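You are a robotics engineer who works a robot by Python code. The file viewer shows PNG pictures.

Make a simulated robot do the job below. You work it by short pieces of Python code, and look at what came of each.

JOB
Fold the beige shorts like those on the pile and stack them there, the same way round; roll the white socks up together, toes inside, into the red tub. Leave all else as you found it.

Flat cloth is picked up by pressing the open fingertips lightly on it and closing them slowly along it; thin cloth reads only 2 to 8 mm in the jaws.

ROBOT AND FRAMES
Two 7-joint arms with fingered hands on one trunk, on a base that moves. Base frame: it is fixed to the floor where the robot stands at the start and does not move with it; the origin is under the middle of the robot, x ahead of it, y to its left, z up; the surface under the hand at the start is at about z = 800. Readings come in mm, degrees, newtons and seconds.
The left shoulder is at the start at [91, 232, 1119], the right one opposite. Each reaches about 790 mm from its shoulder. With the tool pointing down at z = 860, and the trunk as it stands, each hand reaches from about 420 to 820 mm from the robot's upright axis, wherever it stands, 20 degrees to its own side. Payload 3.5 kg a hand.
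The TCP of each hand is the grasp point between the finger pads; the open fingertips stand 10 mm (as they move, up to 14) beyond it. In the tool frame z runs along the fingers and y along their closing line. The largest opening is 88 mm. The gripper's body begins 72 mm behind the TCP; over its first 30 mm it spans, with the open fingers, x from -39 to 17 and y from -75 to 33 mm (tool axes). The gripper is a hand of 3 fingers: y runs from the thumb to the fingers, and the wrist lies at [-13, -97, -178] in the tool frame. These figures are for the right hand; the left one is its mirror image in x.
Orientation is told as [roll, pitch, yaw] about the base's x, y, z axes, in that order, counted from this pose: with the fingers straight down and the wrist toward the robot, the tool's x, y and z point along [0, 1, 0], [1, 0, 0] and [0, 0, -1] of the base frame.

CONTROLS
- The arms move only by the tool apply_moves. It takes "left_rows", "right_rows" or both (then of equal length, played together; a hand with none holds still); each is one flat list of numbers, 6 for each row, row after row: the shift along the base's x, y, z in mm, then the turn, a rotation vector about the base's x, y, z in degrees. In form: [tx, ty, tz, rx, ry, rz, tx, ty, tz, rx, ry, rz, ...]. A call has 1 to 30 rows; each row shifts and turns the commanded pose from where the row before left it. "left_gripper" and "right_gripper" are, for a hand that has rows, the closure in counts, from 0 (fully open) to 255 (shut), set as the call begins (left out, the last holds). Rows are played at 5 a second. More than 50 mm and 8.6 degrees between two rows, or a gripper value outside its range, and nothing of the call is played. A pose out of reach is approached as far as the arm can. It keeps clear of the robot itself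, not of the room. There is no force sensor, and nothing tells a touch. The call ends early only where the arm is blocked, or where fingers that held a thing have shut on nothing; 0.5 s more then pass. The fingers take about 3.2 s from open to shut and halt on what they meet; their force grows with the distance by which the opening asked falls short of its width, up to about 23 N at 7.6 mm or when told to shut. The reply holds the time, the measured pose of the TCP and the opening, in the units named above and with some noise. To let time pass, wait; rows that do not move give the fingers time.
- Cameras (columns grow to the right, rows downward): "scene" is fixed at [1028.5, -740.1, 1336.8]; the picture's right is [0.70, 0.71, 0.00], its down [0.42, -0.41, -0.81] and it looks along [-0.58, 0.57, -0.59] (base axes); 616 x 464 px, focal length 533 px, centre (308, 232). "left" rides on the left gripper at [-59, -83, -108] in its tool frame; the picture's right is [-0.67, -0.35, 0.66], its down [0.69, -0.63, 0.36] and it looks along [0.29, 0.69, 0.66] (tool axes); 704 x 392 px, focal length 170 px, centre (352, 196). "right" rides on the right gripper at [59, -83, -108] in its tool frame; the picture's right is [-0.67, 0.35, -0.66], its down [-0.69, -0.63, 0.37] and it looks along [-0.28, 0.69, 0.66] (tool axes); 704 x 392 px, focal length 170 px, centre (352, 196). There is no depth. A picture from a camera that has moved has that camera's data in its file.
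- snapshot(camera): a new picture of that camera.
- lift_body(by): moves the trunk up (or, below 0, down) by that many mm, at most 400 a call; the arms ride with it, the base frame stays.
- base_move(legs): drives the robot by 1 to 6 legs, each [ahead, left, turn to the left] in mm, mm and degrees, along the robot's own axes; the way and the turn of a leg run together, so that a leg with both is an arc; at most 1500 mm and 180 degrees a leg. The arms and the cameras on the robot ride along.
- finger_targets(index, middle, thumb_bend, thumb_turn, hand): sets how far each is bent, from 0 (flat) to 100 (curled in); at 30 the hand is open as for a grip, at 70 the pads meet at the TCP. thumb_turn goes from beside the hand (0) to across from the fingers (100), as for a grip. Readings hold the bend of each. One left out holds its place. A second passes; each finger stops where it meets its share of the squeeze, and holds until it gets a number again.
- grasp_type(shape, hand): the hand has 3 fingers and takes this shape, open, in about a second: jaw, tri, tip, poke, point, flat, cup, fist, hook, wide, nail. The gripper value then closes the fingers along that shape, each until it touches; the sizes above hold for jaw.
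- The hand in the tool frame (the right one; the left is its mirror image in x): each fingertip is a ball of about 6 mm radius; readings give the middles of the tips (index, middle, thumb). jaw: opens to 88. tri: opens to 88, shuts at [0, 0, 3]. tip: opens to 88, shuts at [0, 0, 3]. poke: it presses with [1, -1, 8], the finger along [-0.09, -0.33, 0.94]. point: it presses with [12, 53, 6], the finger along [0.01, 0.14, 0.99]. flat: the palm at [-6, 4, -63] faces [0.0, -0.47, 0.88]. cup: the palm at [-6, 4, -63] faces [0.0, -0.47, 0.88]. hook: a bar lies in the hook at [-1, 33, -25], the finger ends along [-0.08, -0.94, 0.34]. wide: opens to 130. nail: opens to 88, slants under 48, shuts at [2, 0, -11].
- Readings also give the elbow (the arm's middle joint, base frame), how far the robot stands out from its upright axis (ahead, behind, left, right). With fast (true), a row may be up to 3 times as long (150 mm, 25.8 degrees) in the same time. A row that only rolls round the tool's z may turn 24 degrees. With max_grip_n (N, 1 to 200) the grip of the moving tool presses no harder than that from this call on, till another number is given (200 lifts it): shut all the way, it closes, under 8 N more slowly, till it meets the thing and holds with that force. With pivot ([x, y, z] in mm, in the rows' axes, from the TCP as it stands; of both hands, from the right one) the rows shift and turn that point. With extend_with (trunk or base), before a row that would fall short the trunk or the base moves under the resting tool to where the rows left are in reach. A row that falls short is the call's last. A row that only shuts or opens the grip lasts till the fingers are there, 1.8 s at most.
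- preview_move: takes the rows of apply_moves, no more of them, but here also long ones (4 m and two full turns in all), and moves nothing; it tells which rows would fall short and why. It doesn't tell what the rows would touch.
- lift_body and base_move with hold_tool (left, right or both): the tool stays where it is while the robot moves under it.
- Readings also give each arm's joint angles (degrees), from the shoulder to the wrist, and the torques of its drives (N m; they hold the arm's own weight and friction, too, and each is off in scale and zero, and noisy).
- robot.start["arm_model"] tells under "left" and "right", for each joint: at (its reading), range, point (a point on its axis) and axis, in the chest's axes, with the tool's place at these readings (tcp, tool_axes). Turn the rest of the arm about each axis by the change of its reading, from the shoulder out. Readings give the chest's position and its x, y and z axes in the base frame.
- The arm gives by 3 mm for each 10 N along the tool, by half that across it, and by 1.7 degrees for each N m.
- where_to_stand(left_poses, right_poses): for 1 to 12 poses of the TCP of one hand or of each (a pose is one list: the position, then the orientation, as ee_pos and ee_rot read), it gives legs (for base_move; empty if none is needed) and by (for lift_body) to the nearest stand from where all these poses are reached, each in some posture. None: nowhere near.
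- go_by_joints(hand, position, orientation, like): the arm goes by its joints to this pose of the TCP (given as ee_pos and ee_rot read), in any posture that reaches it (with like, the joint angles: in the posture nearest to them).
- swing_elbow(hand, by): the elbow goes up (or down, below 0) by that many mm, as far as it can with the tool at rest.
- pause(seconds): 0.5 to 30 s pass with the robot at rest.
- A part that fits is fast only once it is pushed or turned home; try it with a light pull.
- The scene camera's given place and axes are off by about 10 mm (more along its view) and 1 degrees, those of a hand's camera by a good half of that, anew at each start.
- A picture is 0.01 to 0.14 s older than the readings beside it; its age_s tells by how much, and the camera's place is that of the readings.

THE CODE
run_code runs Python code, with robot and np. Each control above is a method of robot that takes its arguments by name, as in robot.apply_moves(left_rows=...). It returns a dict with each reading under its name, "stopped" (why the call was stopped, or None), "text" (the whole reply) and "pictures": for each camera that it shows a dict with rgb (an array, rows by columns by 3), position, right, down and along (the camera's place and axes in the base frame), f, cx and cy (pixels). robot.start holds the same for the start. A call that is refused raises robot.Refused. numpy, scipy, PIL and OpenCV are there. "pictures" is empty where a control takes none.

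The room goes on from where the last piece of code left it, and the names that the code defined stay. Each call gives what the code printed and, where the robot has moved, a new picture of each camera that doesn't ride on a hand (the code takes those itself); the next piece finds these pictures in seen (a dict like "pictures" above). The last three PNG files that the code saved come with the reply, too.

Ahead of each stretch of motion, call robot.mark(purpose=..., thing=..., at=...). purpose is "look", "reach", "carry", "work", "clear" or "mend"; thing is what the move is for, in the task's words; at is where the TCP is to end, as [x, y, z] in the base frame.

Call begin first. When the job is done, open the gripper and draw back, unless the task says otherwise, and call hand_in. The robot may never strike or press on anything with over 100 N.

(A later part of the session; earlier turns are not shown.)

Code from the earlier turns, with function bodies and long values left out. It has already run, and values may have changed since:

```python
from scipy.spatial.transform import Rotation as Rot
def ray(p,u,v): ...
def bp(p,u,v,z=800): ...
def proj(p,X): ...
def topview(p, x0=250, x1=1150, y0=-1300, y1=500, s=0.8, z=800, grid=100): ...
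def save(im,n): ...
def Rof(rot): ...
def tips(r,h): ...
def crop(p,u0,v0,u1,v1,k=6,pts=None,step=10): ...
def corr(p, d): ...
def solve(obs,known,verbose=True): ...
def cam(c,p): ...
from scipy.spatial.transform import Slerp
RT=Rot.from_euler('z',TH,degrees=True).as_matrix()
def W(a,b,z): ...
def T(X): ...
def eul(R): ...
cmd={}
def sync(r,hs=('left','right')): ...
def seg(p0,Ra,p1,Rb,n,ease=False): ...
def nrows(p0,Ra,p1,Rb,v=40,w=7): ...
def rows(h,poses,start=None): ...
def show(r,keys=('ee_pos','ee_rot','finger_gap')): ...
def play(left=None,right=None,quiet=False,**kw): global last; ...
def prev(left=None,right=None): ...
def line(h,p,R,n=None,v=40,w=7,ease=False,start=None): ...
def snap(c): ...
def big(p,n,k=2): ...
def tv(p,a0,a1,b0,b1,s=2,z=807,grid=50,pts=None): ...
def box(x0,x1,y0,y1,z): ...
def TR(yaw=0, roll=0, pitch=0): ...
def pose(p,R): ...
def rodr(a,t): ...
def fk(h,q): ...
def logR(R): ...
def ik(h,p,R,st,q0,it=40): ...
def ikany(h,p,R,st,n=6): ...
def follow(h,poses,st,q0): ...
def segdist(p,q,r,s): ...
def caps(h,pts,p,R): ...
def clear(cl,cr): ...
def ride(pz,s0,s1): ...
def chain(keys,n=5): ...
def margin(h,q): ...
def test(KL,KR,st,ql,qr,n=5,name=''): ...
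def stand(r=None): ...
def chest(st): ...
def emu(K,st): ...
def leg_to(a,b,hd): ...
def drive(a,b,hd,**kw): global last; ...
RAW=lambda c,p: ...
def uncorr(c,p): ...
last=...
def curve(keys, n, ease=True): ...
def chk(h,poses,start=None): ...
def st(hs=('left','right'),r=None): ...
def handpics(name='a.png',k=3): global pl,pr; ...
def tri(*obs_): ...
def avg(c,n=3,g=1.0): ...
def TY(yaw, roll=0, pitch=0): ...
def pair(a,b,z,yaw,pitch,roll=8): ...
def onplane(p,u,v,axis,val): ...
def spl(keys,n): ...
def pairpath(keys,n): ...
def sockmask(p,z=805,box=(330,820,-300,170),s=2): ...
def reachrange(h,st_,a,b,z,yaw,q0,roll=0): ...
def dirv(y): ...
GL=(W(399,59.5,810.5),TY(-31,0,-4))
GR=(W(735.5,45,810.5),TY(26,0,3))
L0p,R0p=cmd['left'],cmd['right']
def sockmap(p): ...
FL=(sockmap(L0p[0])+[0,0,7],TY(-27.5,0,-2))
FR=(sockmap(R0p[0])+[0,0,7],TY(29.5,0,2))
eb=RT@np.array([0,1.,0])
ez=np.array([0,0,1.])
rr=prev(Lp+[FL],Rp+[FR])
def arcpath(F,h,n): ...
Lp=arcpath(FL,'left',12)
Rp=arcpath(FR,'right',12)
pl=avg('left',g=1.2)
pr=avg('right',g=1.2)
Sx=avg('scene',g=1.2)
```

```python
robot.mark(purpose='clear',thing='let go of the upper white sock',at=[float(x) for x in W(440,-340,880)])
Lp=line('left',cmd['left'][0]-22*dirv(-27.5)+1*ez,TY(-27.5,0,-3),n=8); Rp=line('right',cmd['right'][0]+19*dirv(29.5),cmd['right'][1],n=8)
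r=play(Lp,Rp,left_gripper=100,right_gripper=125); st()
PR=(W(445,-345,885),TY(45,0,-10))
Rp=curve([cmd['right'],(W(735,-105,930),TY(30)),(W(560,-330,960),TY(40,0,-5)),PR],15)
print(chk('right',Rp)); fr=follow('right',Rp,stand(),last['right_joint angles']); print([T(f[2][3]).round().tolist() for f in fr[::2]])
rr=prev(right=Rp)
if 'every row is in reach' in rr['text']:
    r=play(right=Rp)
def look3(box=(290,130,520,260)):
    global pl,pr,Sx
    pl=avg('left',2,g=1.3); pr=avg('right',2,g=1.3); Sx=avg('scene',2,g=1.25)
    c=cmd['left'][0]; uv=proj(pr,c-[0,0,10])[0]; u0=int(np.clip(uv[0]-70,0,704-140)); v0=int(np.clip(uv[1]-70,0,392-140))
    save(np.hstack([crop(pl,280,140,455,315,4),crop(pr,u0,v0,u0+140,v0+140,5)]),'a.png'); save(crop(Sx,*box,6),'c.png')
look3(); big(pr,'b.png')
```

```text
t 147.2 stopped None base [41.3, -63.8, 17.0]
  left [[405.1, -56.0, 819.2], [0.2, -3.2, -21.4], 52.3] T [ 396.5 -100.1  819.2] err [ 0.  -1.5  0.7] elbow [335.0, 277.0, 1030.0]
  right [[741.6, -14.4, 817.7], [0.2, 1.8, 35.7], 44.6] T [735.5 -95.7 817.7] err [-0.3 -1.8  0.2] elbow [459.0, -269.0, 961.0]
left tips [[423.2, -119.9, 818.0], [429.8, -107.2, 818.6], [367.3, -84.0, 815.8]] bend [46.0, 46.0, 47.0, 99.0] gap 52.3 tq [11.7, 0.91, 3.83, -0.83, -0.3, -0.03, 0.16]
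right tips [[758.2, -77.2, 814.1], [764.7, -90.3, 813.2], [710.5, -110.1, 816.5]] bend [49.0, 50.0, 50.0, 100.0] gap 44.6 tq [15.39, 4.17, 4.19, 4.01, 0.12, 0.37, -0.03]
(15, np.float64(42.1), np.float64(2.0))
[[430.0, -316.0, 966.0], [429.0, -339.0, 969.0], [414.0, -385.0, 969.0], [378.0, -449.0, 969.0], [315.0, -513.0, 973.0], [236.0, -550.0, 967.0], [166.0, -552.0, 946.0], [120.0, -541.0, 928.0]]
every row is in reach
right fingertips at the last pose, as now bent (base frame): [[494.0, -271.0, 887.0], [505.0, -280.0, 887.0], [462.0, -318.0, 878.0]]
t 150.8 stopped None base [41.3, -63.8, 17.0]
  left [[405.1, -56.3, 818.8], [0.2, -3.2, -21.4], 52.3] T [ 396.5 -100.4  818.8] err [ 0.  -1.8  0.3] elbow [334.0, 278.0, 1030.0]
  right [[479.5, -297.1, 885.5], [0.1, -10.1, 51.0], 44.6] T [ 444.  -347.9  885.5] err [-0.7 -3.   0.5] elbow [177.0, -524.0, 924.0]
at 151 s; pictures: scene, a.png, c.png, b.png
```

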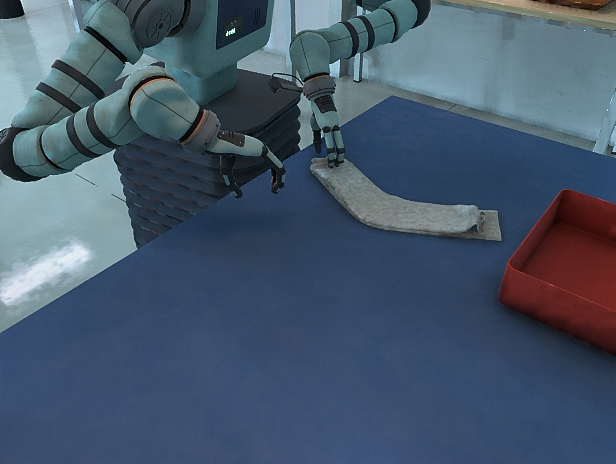

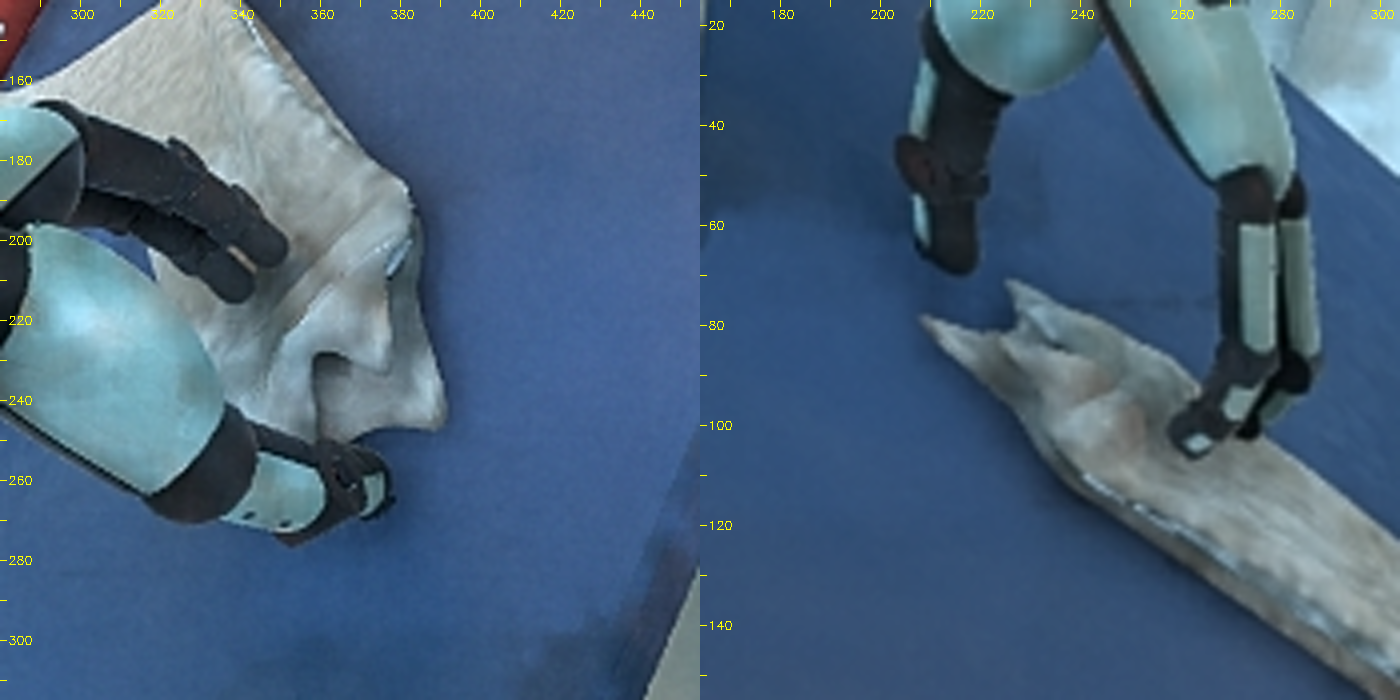

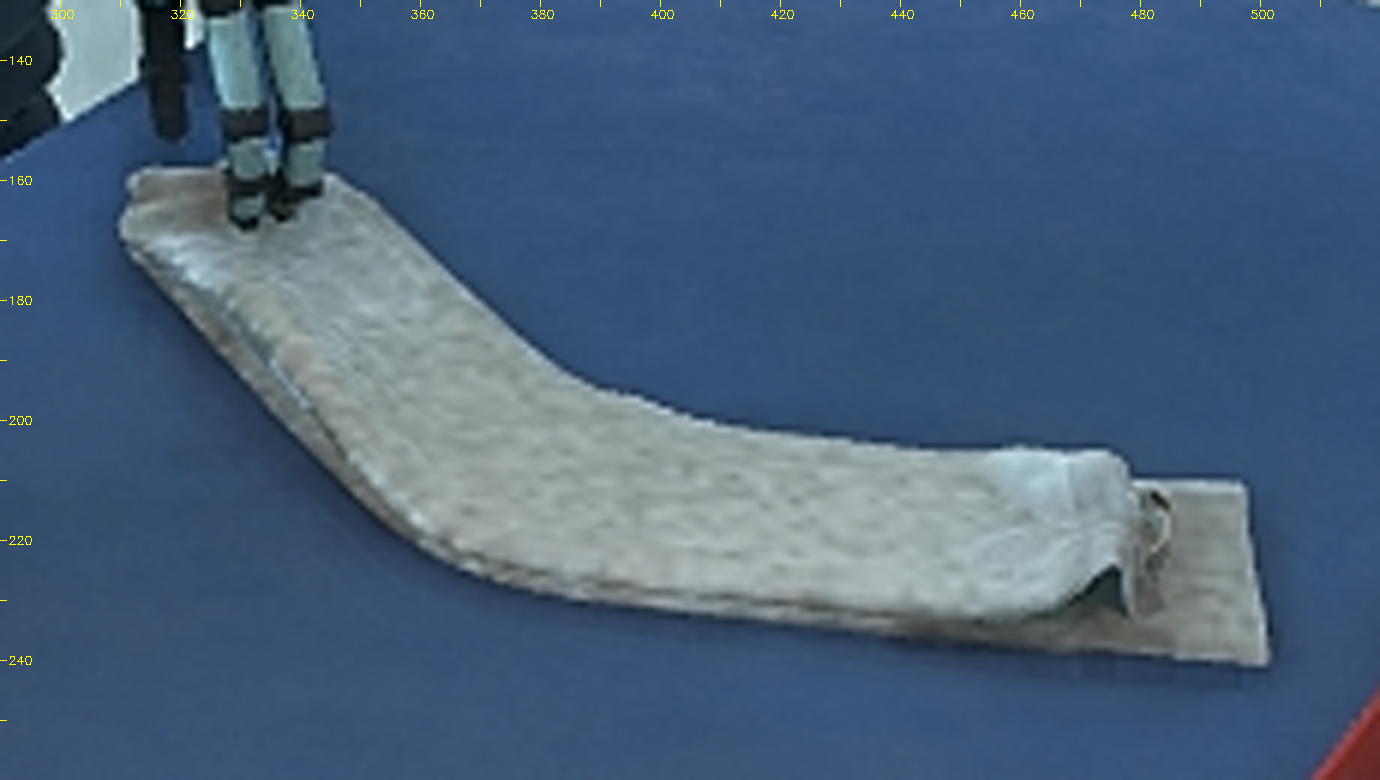

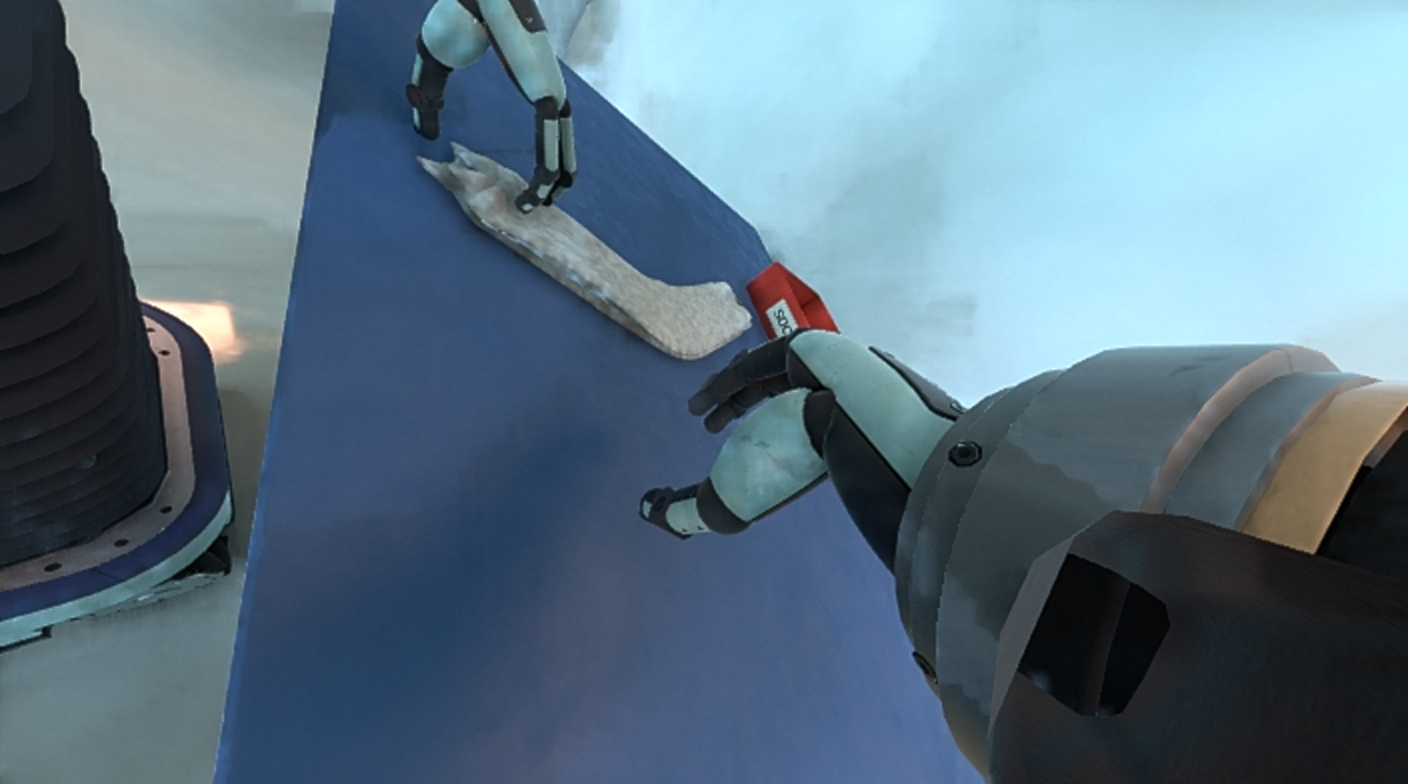

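```python
O=W(385,-90,0); YF=-27.5
def SP(s,z,lat=0,y=None,o=None):
    y=YF if y is None else y; o=O if o is None else o
    return o+s*dirv(y)+lat*dirv(y+90)+z*ez
def sof(p,y=None,o=None):
    y=YF if y is None else y; o=O if o is None else o
    d=np.asarray(p)-o; return np.array([d@dirv(y),d@dirv(y+90),d[...,2]]).T.round(1)
print(sof(tips(last,'left')))
robot.mark(purpose='work',thing='roll the white socks up from the toes',at=[float(x) for x in SP(95,830)])
r=play(line('left',SP(17,812,-2),TY(YF,0,-6),n=2),quiet=True); print(sof(tips(last,'left')))
Lp=line('left',SP(40,811.5,-2),TY(YF,0,-6),n=8)
r=play(Lp+[Lp[-1]]*2,left_gripper=255,quiet=True); print(sof(tips(last,'left')),last['left_finger_gap'],last['left_bend'])
r=play(curve([cmd['left'],(SP(44,835,-2),TY(YF,0,2)),(SP(58,848,-2),TY(YF,0,15))],4),quiet=True); print(sof(tips(last,'left')))
look3((290,120,420,230))
```

```text
[[ 47.8  -9.1 817.6]
 [ 47.8   5.2 818.2]
 [-18.4  -3.1 815.4]]
[[ 49.8  -9.  813.4]
 [ 48.6   4.6 813.5]
 [-16.2  -2.8 808.2]]
[[ 44.2  -8.7 810.6]
 [ 41.9   5.7 809.6]
 [ 28.8  -2.9 808.7]] 0.0 [68.0, 71.0, 70.0, 100.0]
[[ 60.2  -8.6 844.5]
 [ 58.3   6.1 843.4]
 [ 48.2  -3.2 847. ]]
at 156 s; pictures: scene, a.png, c.png
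```

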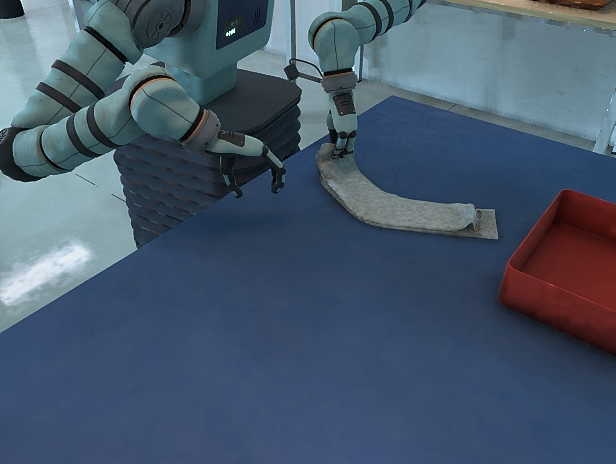

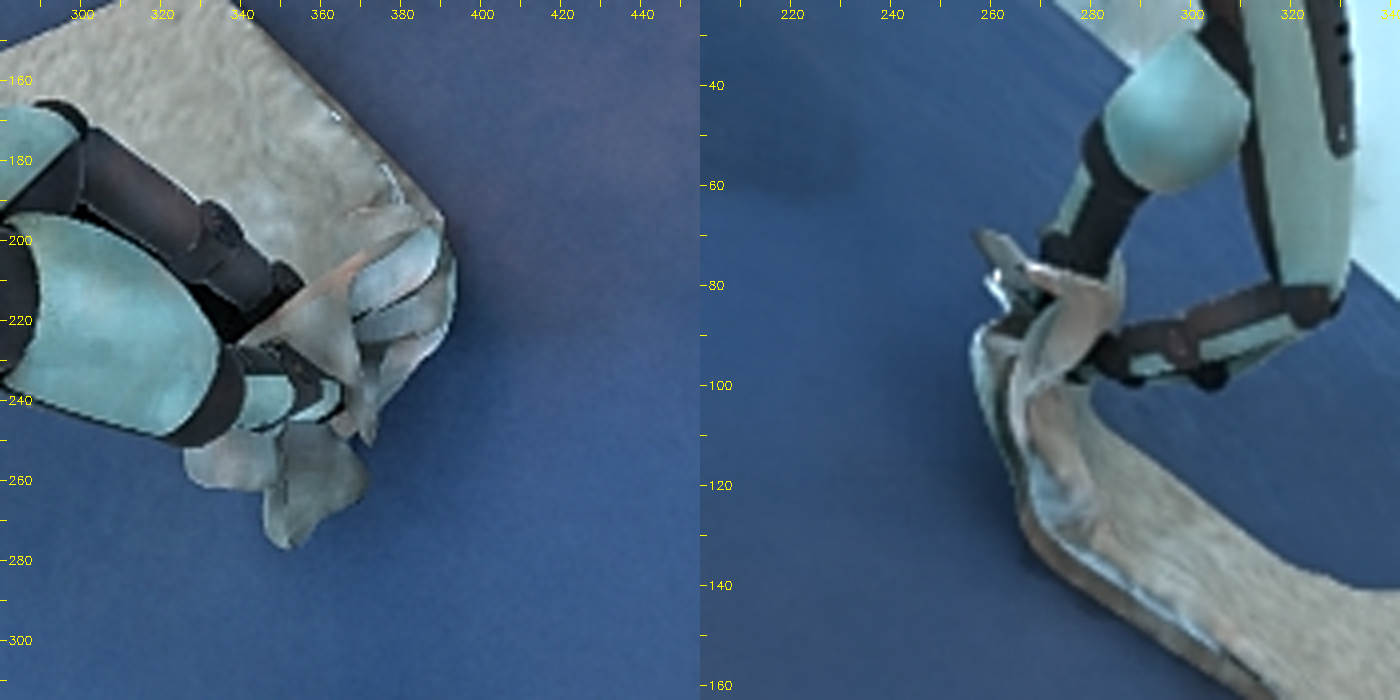

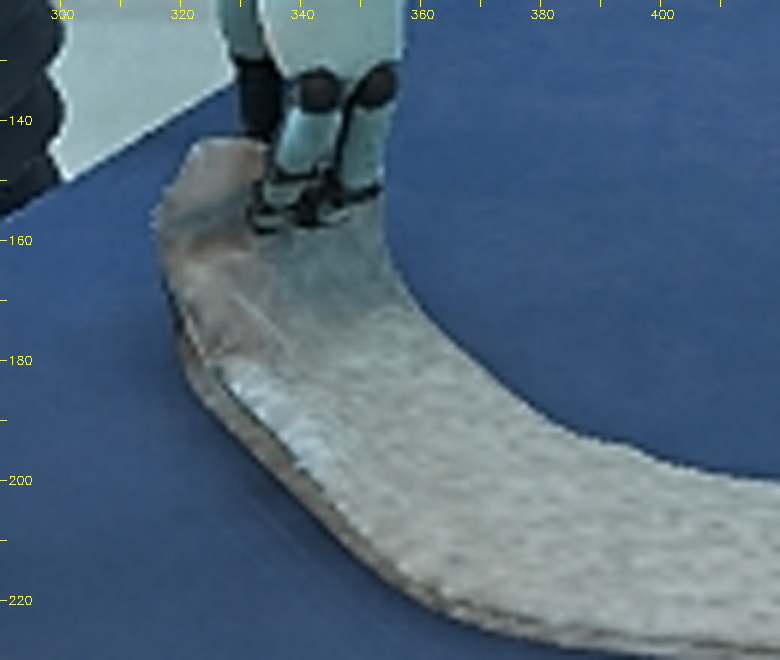

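```python
Lp=curve([cmd['left'],(SP(90,852,-2),TY(YF,0,38)),(SP(100,831,-2),TY(YF,0,52))],7); print(chk('left',Lp))
rr=prev(Lp)
if 'every row is in reach' in rr['text']:
    r=play(Lp,quiet=True); print(sof(tips(last,'left')),last['left_elbow'],last['left_joint angles']); look3((290,120,420,230))
```

```text
(7, np.float64(8.5), np.float64(6.8))
left hand would fall short: row 7 (row 7: the arm would meet the robot's body; short by 4.0 mm and 3.0 degrees; the last pose is in reach with the trunk moved by -100.0 mm; with extend_with the robot looks for a place from which the rows are in reach)
left fingertips at the last pose, as now bent (base frame): [[482.0, -91.0, 827.0], [485.0, -77.0, 827.0], [476.0, -83.0, 836.0]]
at 156 s; pictures: scene
```

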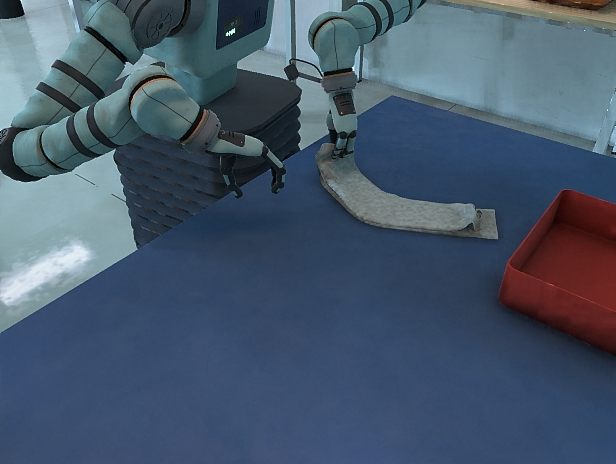

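```python
def pv(h,poses):
    r=robot.preview_move(**{h+'_rows':rows(h,poses)}); t=r['text'].split('\n')[0]
    return 'ok' if 'every row' in t else t[t.find('short:')+6:t.find('; the last')][:120]
tests=[(SP(100,831),TY(YF,0,55)),(SP(75,825),TY(YF,0,-28)),(SP(160,845),TY(YF,0,58)),(SP(140,830),TY(YF,0,-28)),(W(590,-172,850),TY(0,0,55)),(W(560,-172,830),TY(0,0,-28)),(W(640,-150,850),TY(25,0,50)),(W(600,-165,830),TY(25,0,-28))]
for s_ in [(60,-200,-10),(80,-180,-20),(60,-260,0),(60,-300,-10),(90,-250,-15),(90,-330,0),(80,-120,-25),(40,-250,-20)]:
    print(s_,pv('left',emu(tests,(*s_,stand()[3]))))
```

```text
(60, -200, -10)  row 2, 3 (row 2: joint 4 at its end (1 is at the shoulder); short by 8.0 mm and 25.0 degrees; another posture of the ar
(80, -180, -20)  row 2, 3, 4, 5, 8 (row 2: joint 4 at its end (1 is at the shoulder); short by 15.0 mm and 46.0 degrees; another posture
(60, -260, 0) ok
(60, -300, -10)  row 2, 3 (row 2: joint 4 at its end (1 is at the shoulder); short by 10.0 mm and 33.0 degrees; another posture of the a
(90, -250, -15)  row 2, 3, 4, 5 (row 2: joint 4 at its end (1 is at the shoulder); short by 15.0 mm and 49.0 degrees; another posture of
(90, -330, 0)  row 2, 3 (row 2: joint 4 at its end (1 is at the shoulder); short by 9.0 mm and 29.0 degrees; another posture of the ar
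(80, -120, -25)  row 2, 3, 8 (row 2: joint 4 at its end (1 is at the shoulder); short by 13.0 mm and 41.0 degrees; another posture of th
(40, -250, -20)  row 2, 3 (row 2: joint 4 at its end (1 is at the shoulder); short by 13.0 mm and 41.0 degrees; another posture of the a
at 156 s; pictures: scene
```

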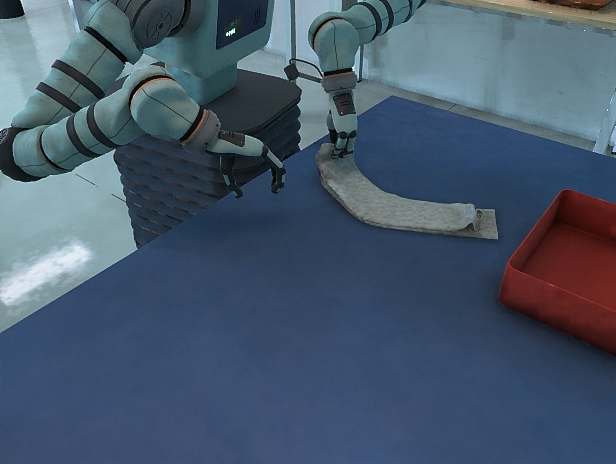

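```python
r=drive(58,-255,0,hold_tool='both'); print(sof(tips(last,'left')))
Lp=curve([cmd['left'],(SP(90,852,-2),TY(YF,0,38)),(SP(100,831,-2),TY(YF,0,52))],7)
rr=prev(Lp)
if 'every row is in reach' in rr['text']:
    r=play(Lp,quiet=True); print(sof(tips(last,'left')),last['left_elbow'],last['left_joint angles']); look3((290,120,420,230))
```

```text
leg [   6.4 -188.7  -10.7]
t 158.0 stopped None base [60.3, -128.8, 13.2]
  left [[445.5, -69.3, 847.8], [0.2, 14.9, -21.3], 0.0] T [ 435.2 -117.8  847.8] err [0. 0. 0.] elbow [370.0, 242.0, 1086.0]
  right [[479.5, -294.7, 886.2], [0.3, -9.9, 51.5], 44.6] T [ 444.3 -345.5  886.2] err [0. 0. 0.] elbow [230.0, -584.0, 914.0]
stand [  45.8 -134.6    6.9    0.1]
[[ 58.8  -6.8 844.2]
 [ 56.8   7.9 843.1]
 [ 46.7  -1.4 846.7]]
every row is in reach
left fingertips at the last pose, as now bent (base frame): [[482.0, -91.0, 827.0], [486.0, -77.0, 827.0], [477.0, -83.0, 836.0]]
[[ 99.1  -7.8 827.2]
 [ 98.1   6.4 827. ]
 [ 91.   -2.4 836.5]] [396.0, 124.0, 1081.0] [97.5, 12.5, -84.8, 65.6, 133.7, -108.6, 72.2]
at 160 s; pictures: scene, a.png, c.png
```

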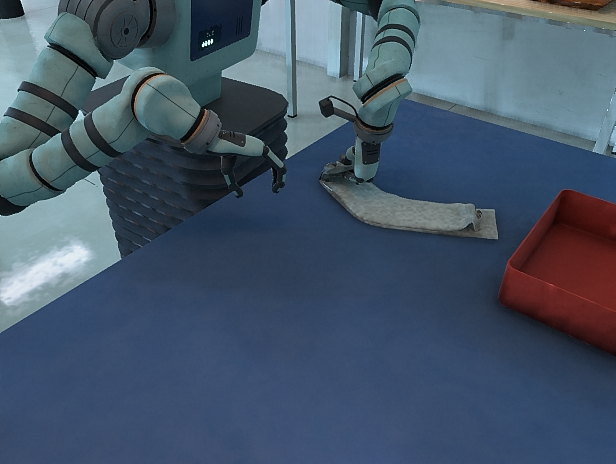

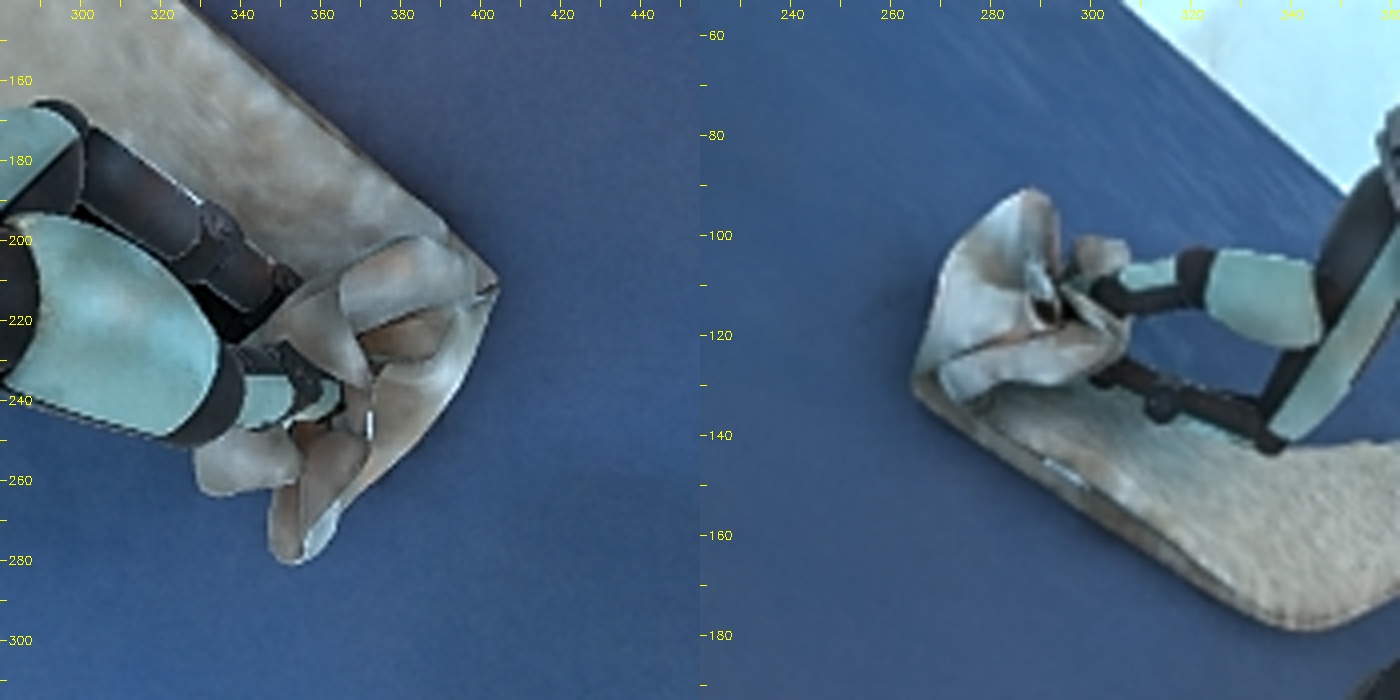

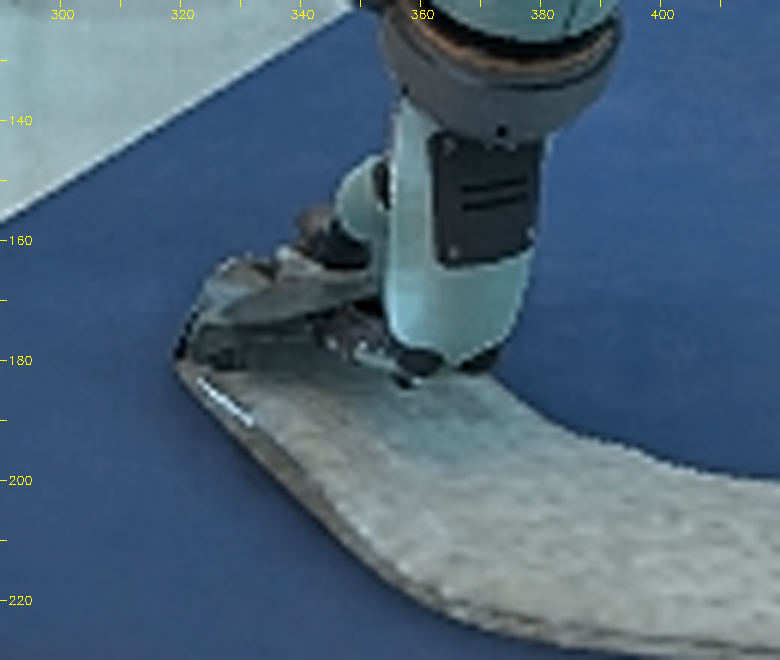

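```python
r=play(line('left',SP(108,838,-2),TY(YF,0,50),n=5),left_gripper=185,quiet=True); print(sof(tips(last,'left')))
Lp=curve([cmd['left'],(SP(150,862,-2),TY(YF,0,38)),(SP(110,895,-2),TY(YF,0,0)),(SP(78,868,-2),TY(YF,0,-20))],13); print(chk('left',Lp))
rr=prev(Lp)
if 'every row is in reach' in rr['text']:
    r=play(Lp,left_gripper=110,quiet=True); print(sof(tips(last,'left')),last['left_elbow'],last['left_joint angles']); look3((290,120,420,230))
def sv(p,s0,s1,z,k=4,y=None,o=None,l=80):
    y=YF if y is None else y; o=O if o is None else o
    A=np.stack([dirv(y),dirv(y+90),ez],1); q=dict(p); q['position']=(p['position']-o)@A
    for kk in ('right','down','along'): q[kk]=p[kk]@A
    return topview(q,s0,s1,-l,l,k,z,20)
save(np.hstack([sv(p,20,200,815,3) for p in (pl,pr,Sx)]),'b.png')
```

```text
[[117.1  -8.2 821.7]
 [117.1   6.9 822.5]
 [ 94.3  -2.6 851.1]]
(13, np.float64(7.8), np.float64(7.8))
every row is in reach
left fingertips at the last pose, as now bent (base frame): [[480.0, -89.0, 871.0], [485.0, -76.0, 871.0], [449.0, -72.0, 859.0]]
[[108.4  -8.1 876.3]
 [109.1   5.3 876.2]
 [ 48.9  -3.3 855.8]] [344.0, 273.0, 1038.0] [80.9, 38.6, -84.5, 133.3, 39.2, -92.7, 115.0]
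at 164 s; pictures: scene, a.png, c.png, b.png
```

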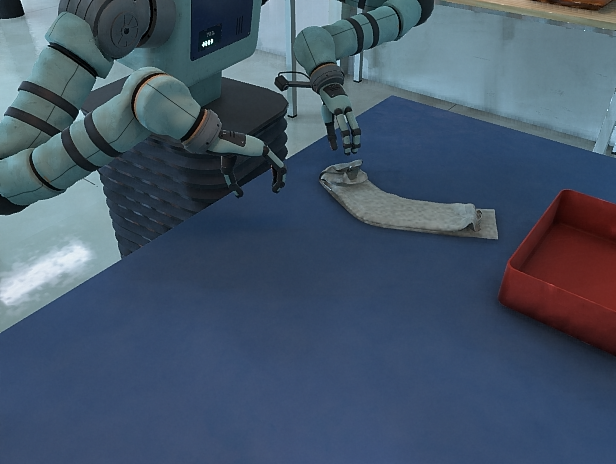

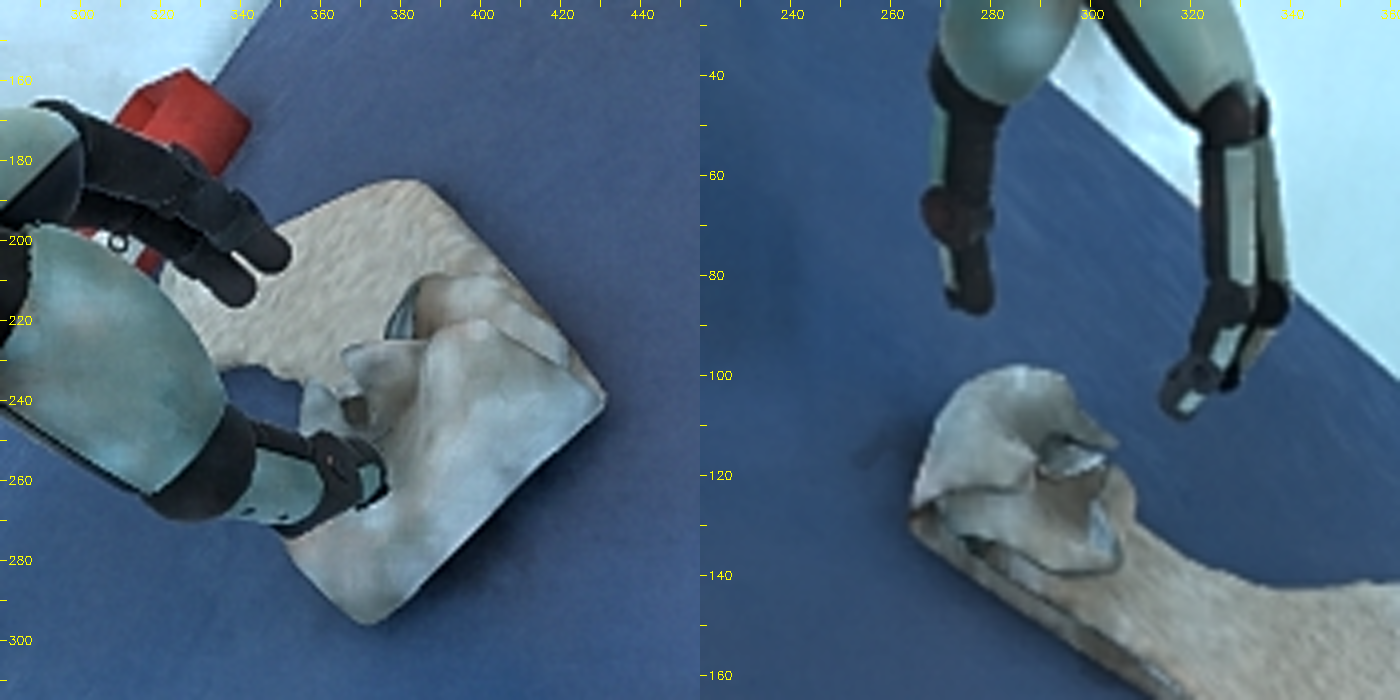

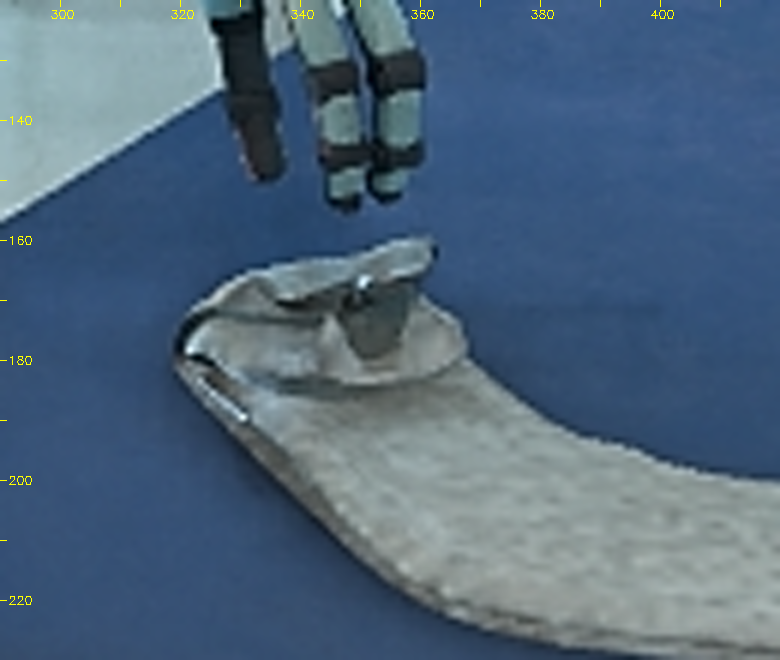

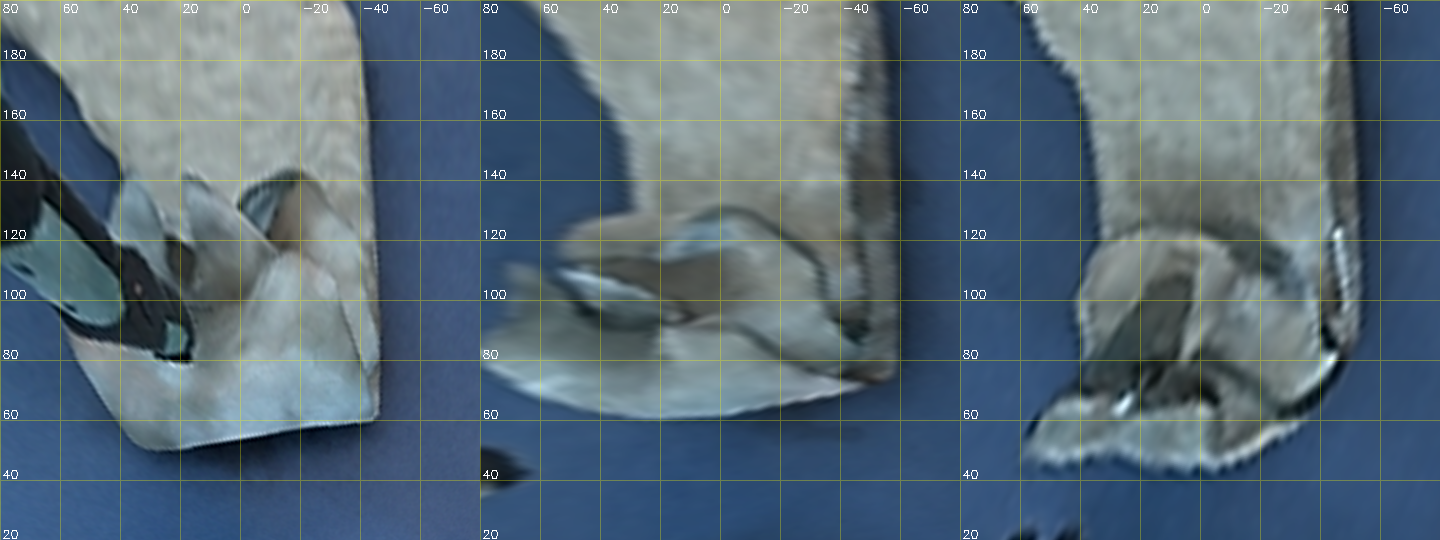

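```python
Lp=curve([cmd['left'],(SP(76,840,-4),TY(YF,0,-16)),(SP(80,818.5,-4),TY(YF,0,-13))],6)
r=play(Lp,left_gripper=87,quiet=True); print(sof(tips(last,'left')),(np.array(last['left_ee_pos'])-cmd['left'][0]).round(1))
Lp=curve([cmd['left'],(SP(92,818,-4),TY(YF,0,-12)),(SP(103,821,-4),TY(YF,0,-8))],9,ease=False)
r=play(Lp+[Lp[-1]]*2,left_gripper=255,quiet=True); print(sof(tips(last,'left')),last['left_finger_gap'],last['left_bend'],(np.array(last['left_ee_pos'])-cmd['left'][0]).round(1))
look3((290,120,420,230))
```

```text
[[115.6 -11.  823.5]
 [115.3   4.  823. ]
 [ 46.8  -4.9 808.4]] [-0.2 -1.4 -0.1]
[[107.1  -9.9 817.6]
 [107.7   4.1 817.3]
 [ 89.5  -4.6 815.2]] 0.0 [70.0, 70.0, 68.0, 100.0] [-0.1 -0.8 -0.2]
at 169 s; pictures: scene, a.png, c.png
```

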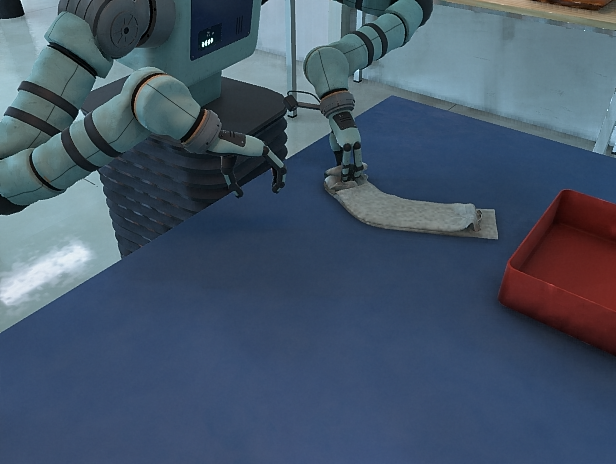

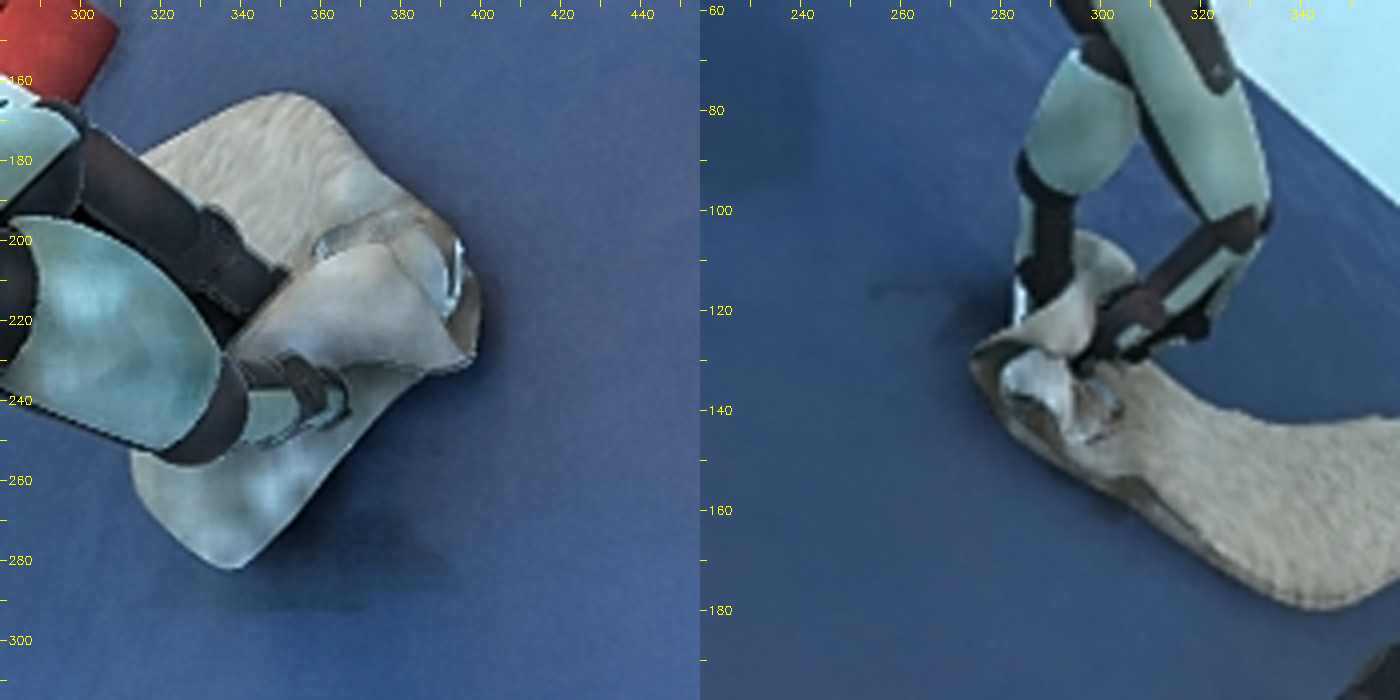

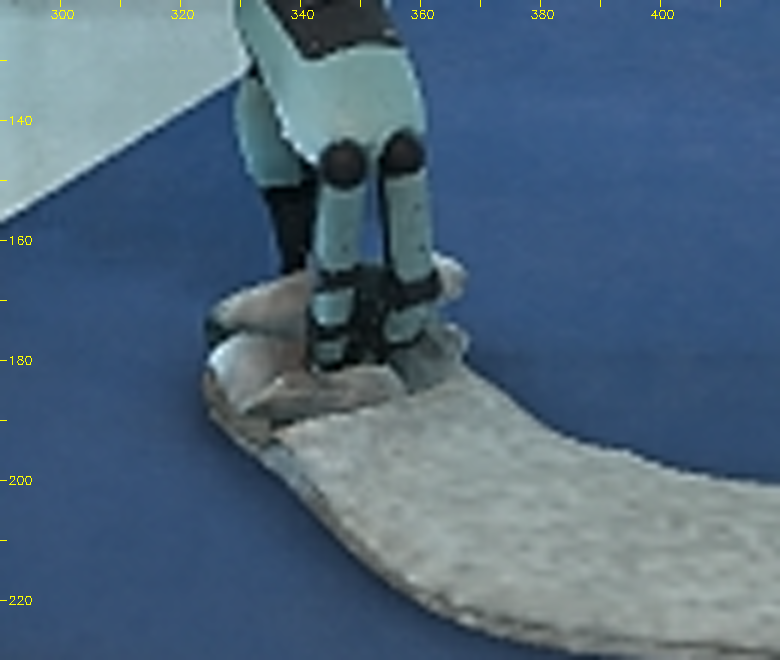

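```python
import inspect
print(cmd)
st(['left','right'])
```

```text
{'left': (array([487.13, -88.19, 821.  ]), array([[ 0.36,  0.92,  0.13],
       [ 0.93, -0.36, -0.05],
       [ 0.  ,  0.14, -0.99]])), 'right': (array([ 479.5, -294.7,  886.2]), array([[-0.78,  0.61,  0.1 ],
       [ 0.62,  0.77,  0.14],
       [ 0.01,  0.17, -0.99]]))}
left tips [[475.4, -148.2, 817.6], [482.4, -136.1, 817.3], [462.3, -135.4, 815.2]] bend [70.0, 70.0, 68.0, 100.0] gap 0.0 tq [12.52, 2.67, 3.82, -1.37, -0.17, 0.01, 0.1]
right tips [[461.0, -322.7, 888.3], [471.0, -333.4, 887.2], [424.6, -366.8, 878.8]] bend [49.0, 50.0, 50.0, 100.0] gap 44.6 tq [3.25, 5.89, 3.8, 2.49, 0.08, 0.44, 0.0]
at 169 s; pictures: none, as the robot has not moved
```

```python
look3((230,130,520,330))
save(big(Sx) if False else crop(Sx,0,0,616,464,2),'b.png')
```

```text
at 169 s; pictures: a.png, c.png, b.png
```

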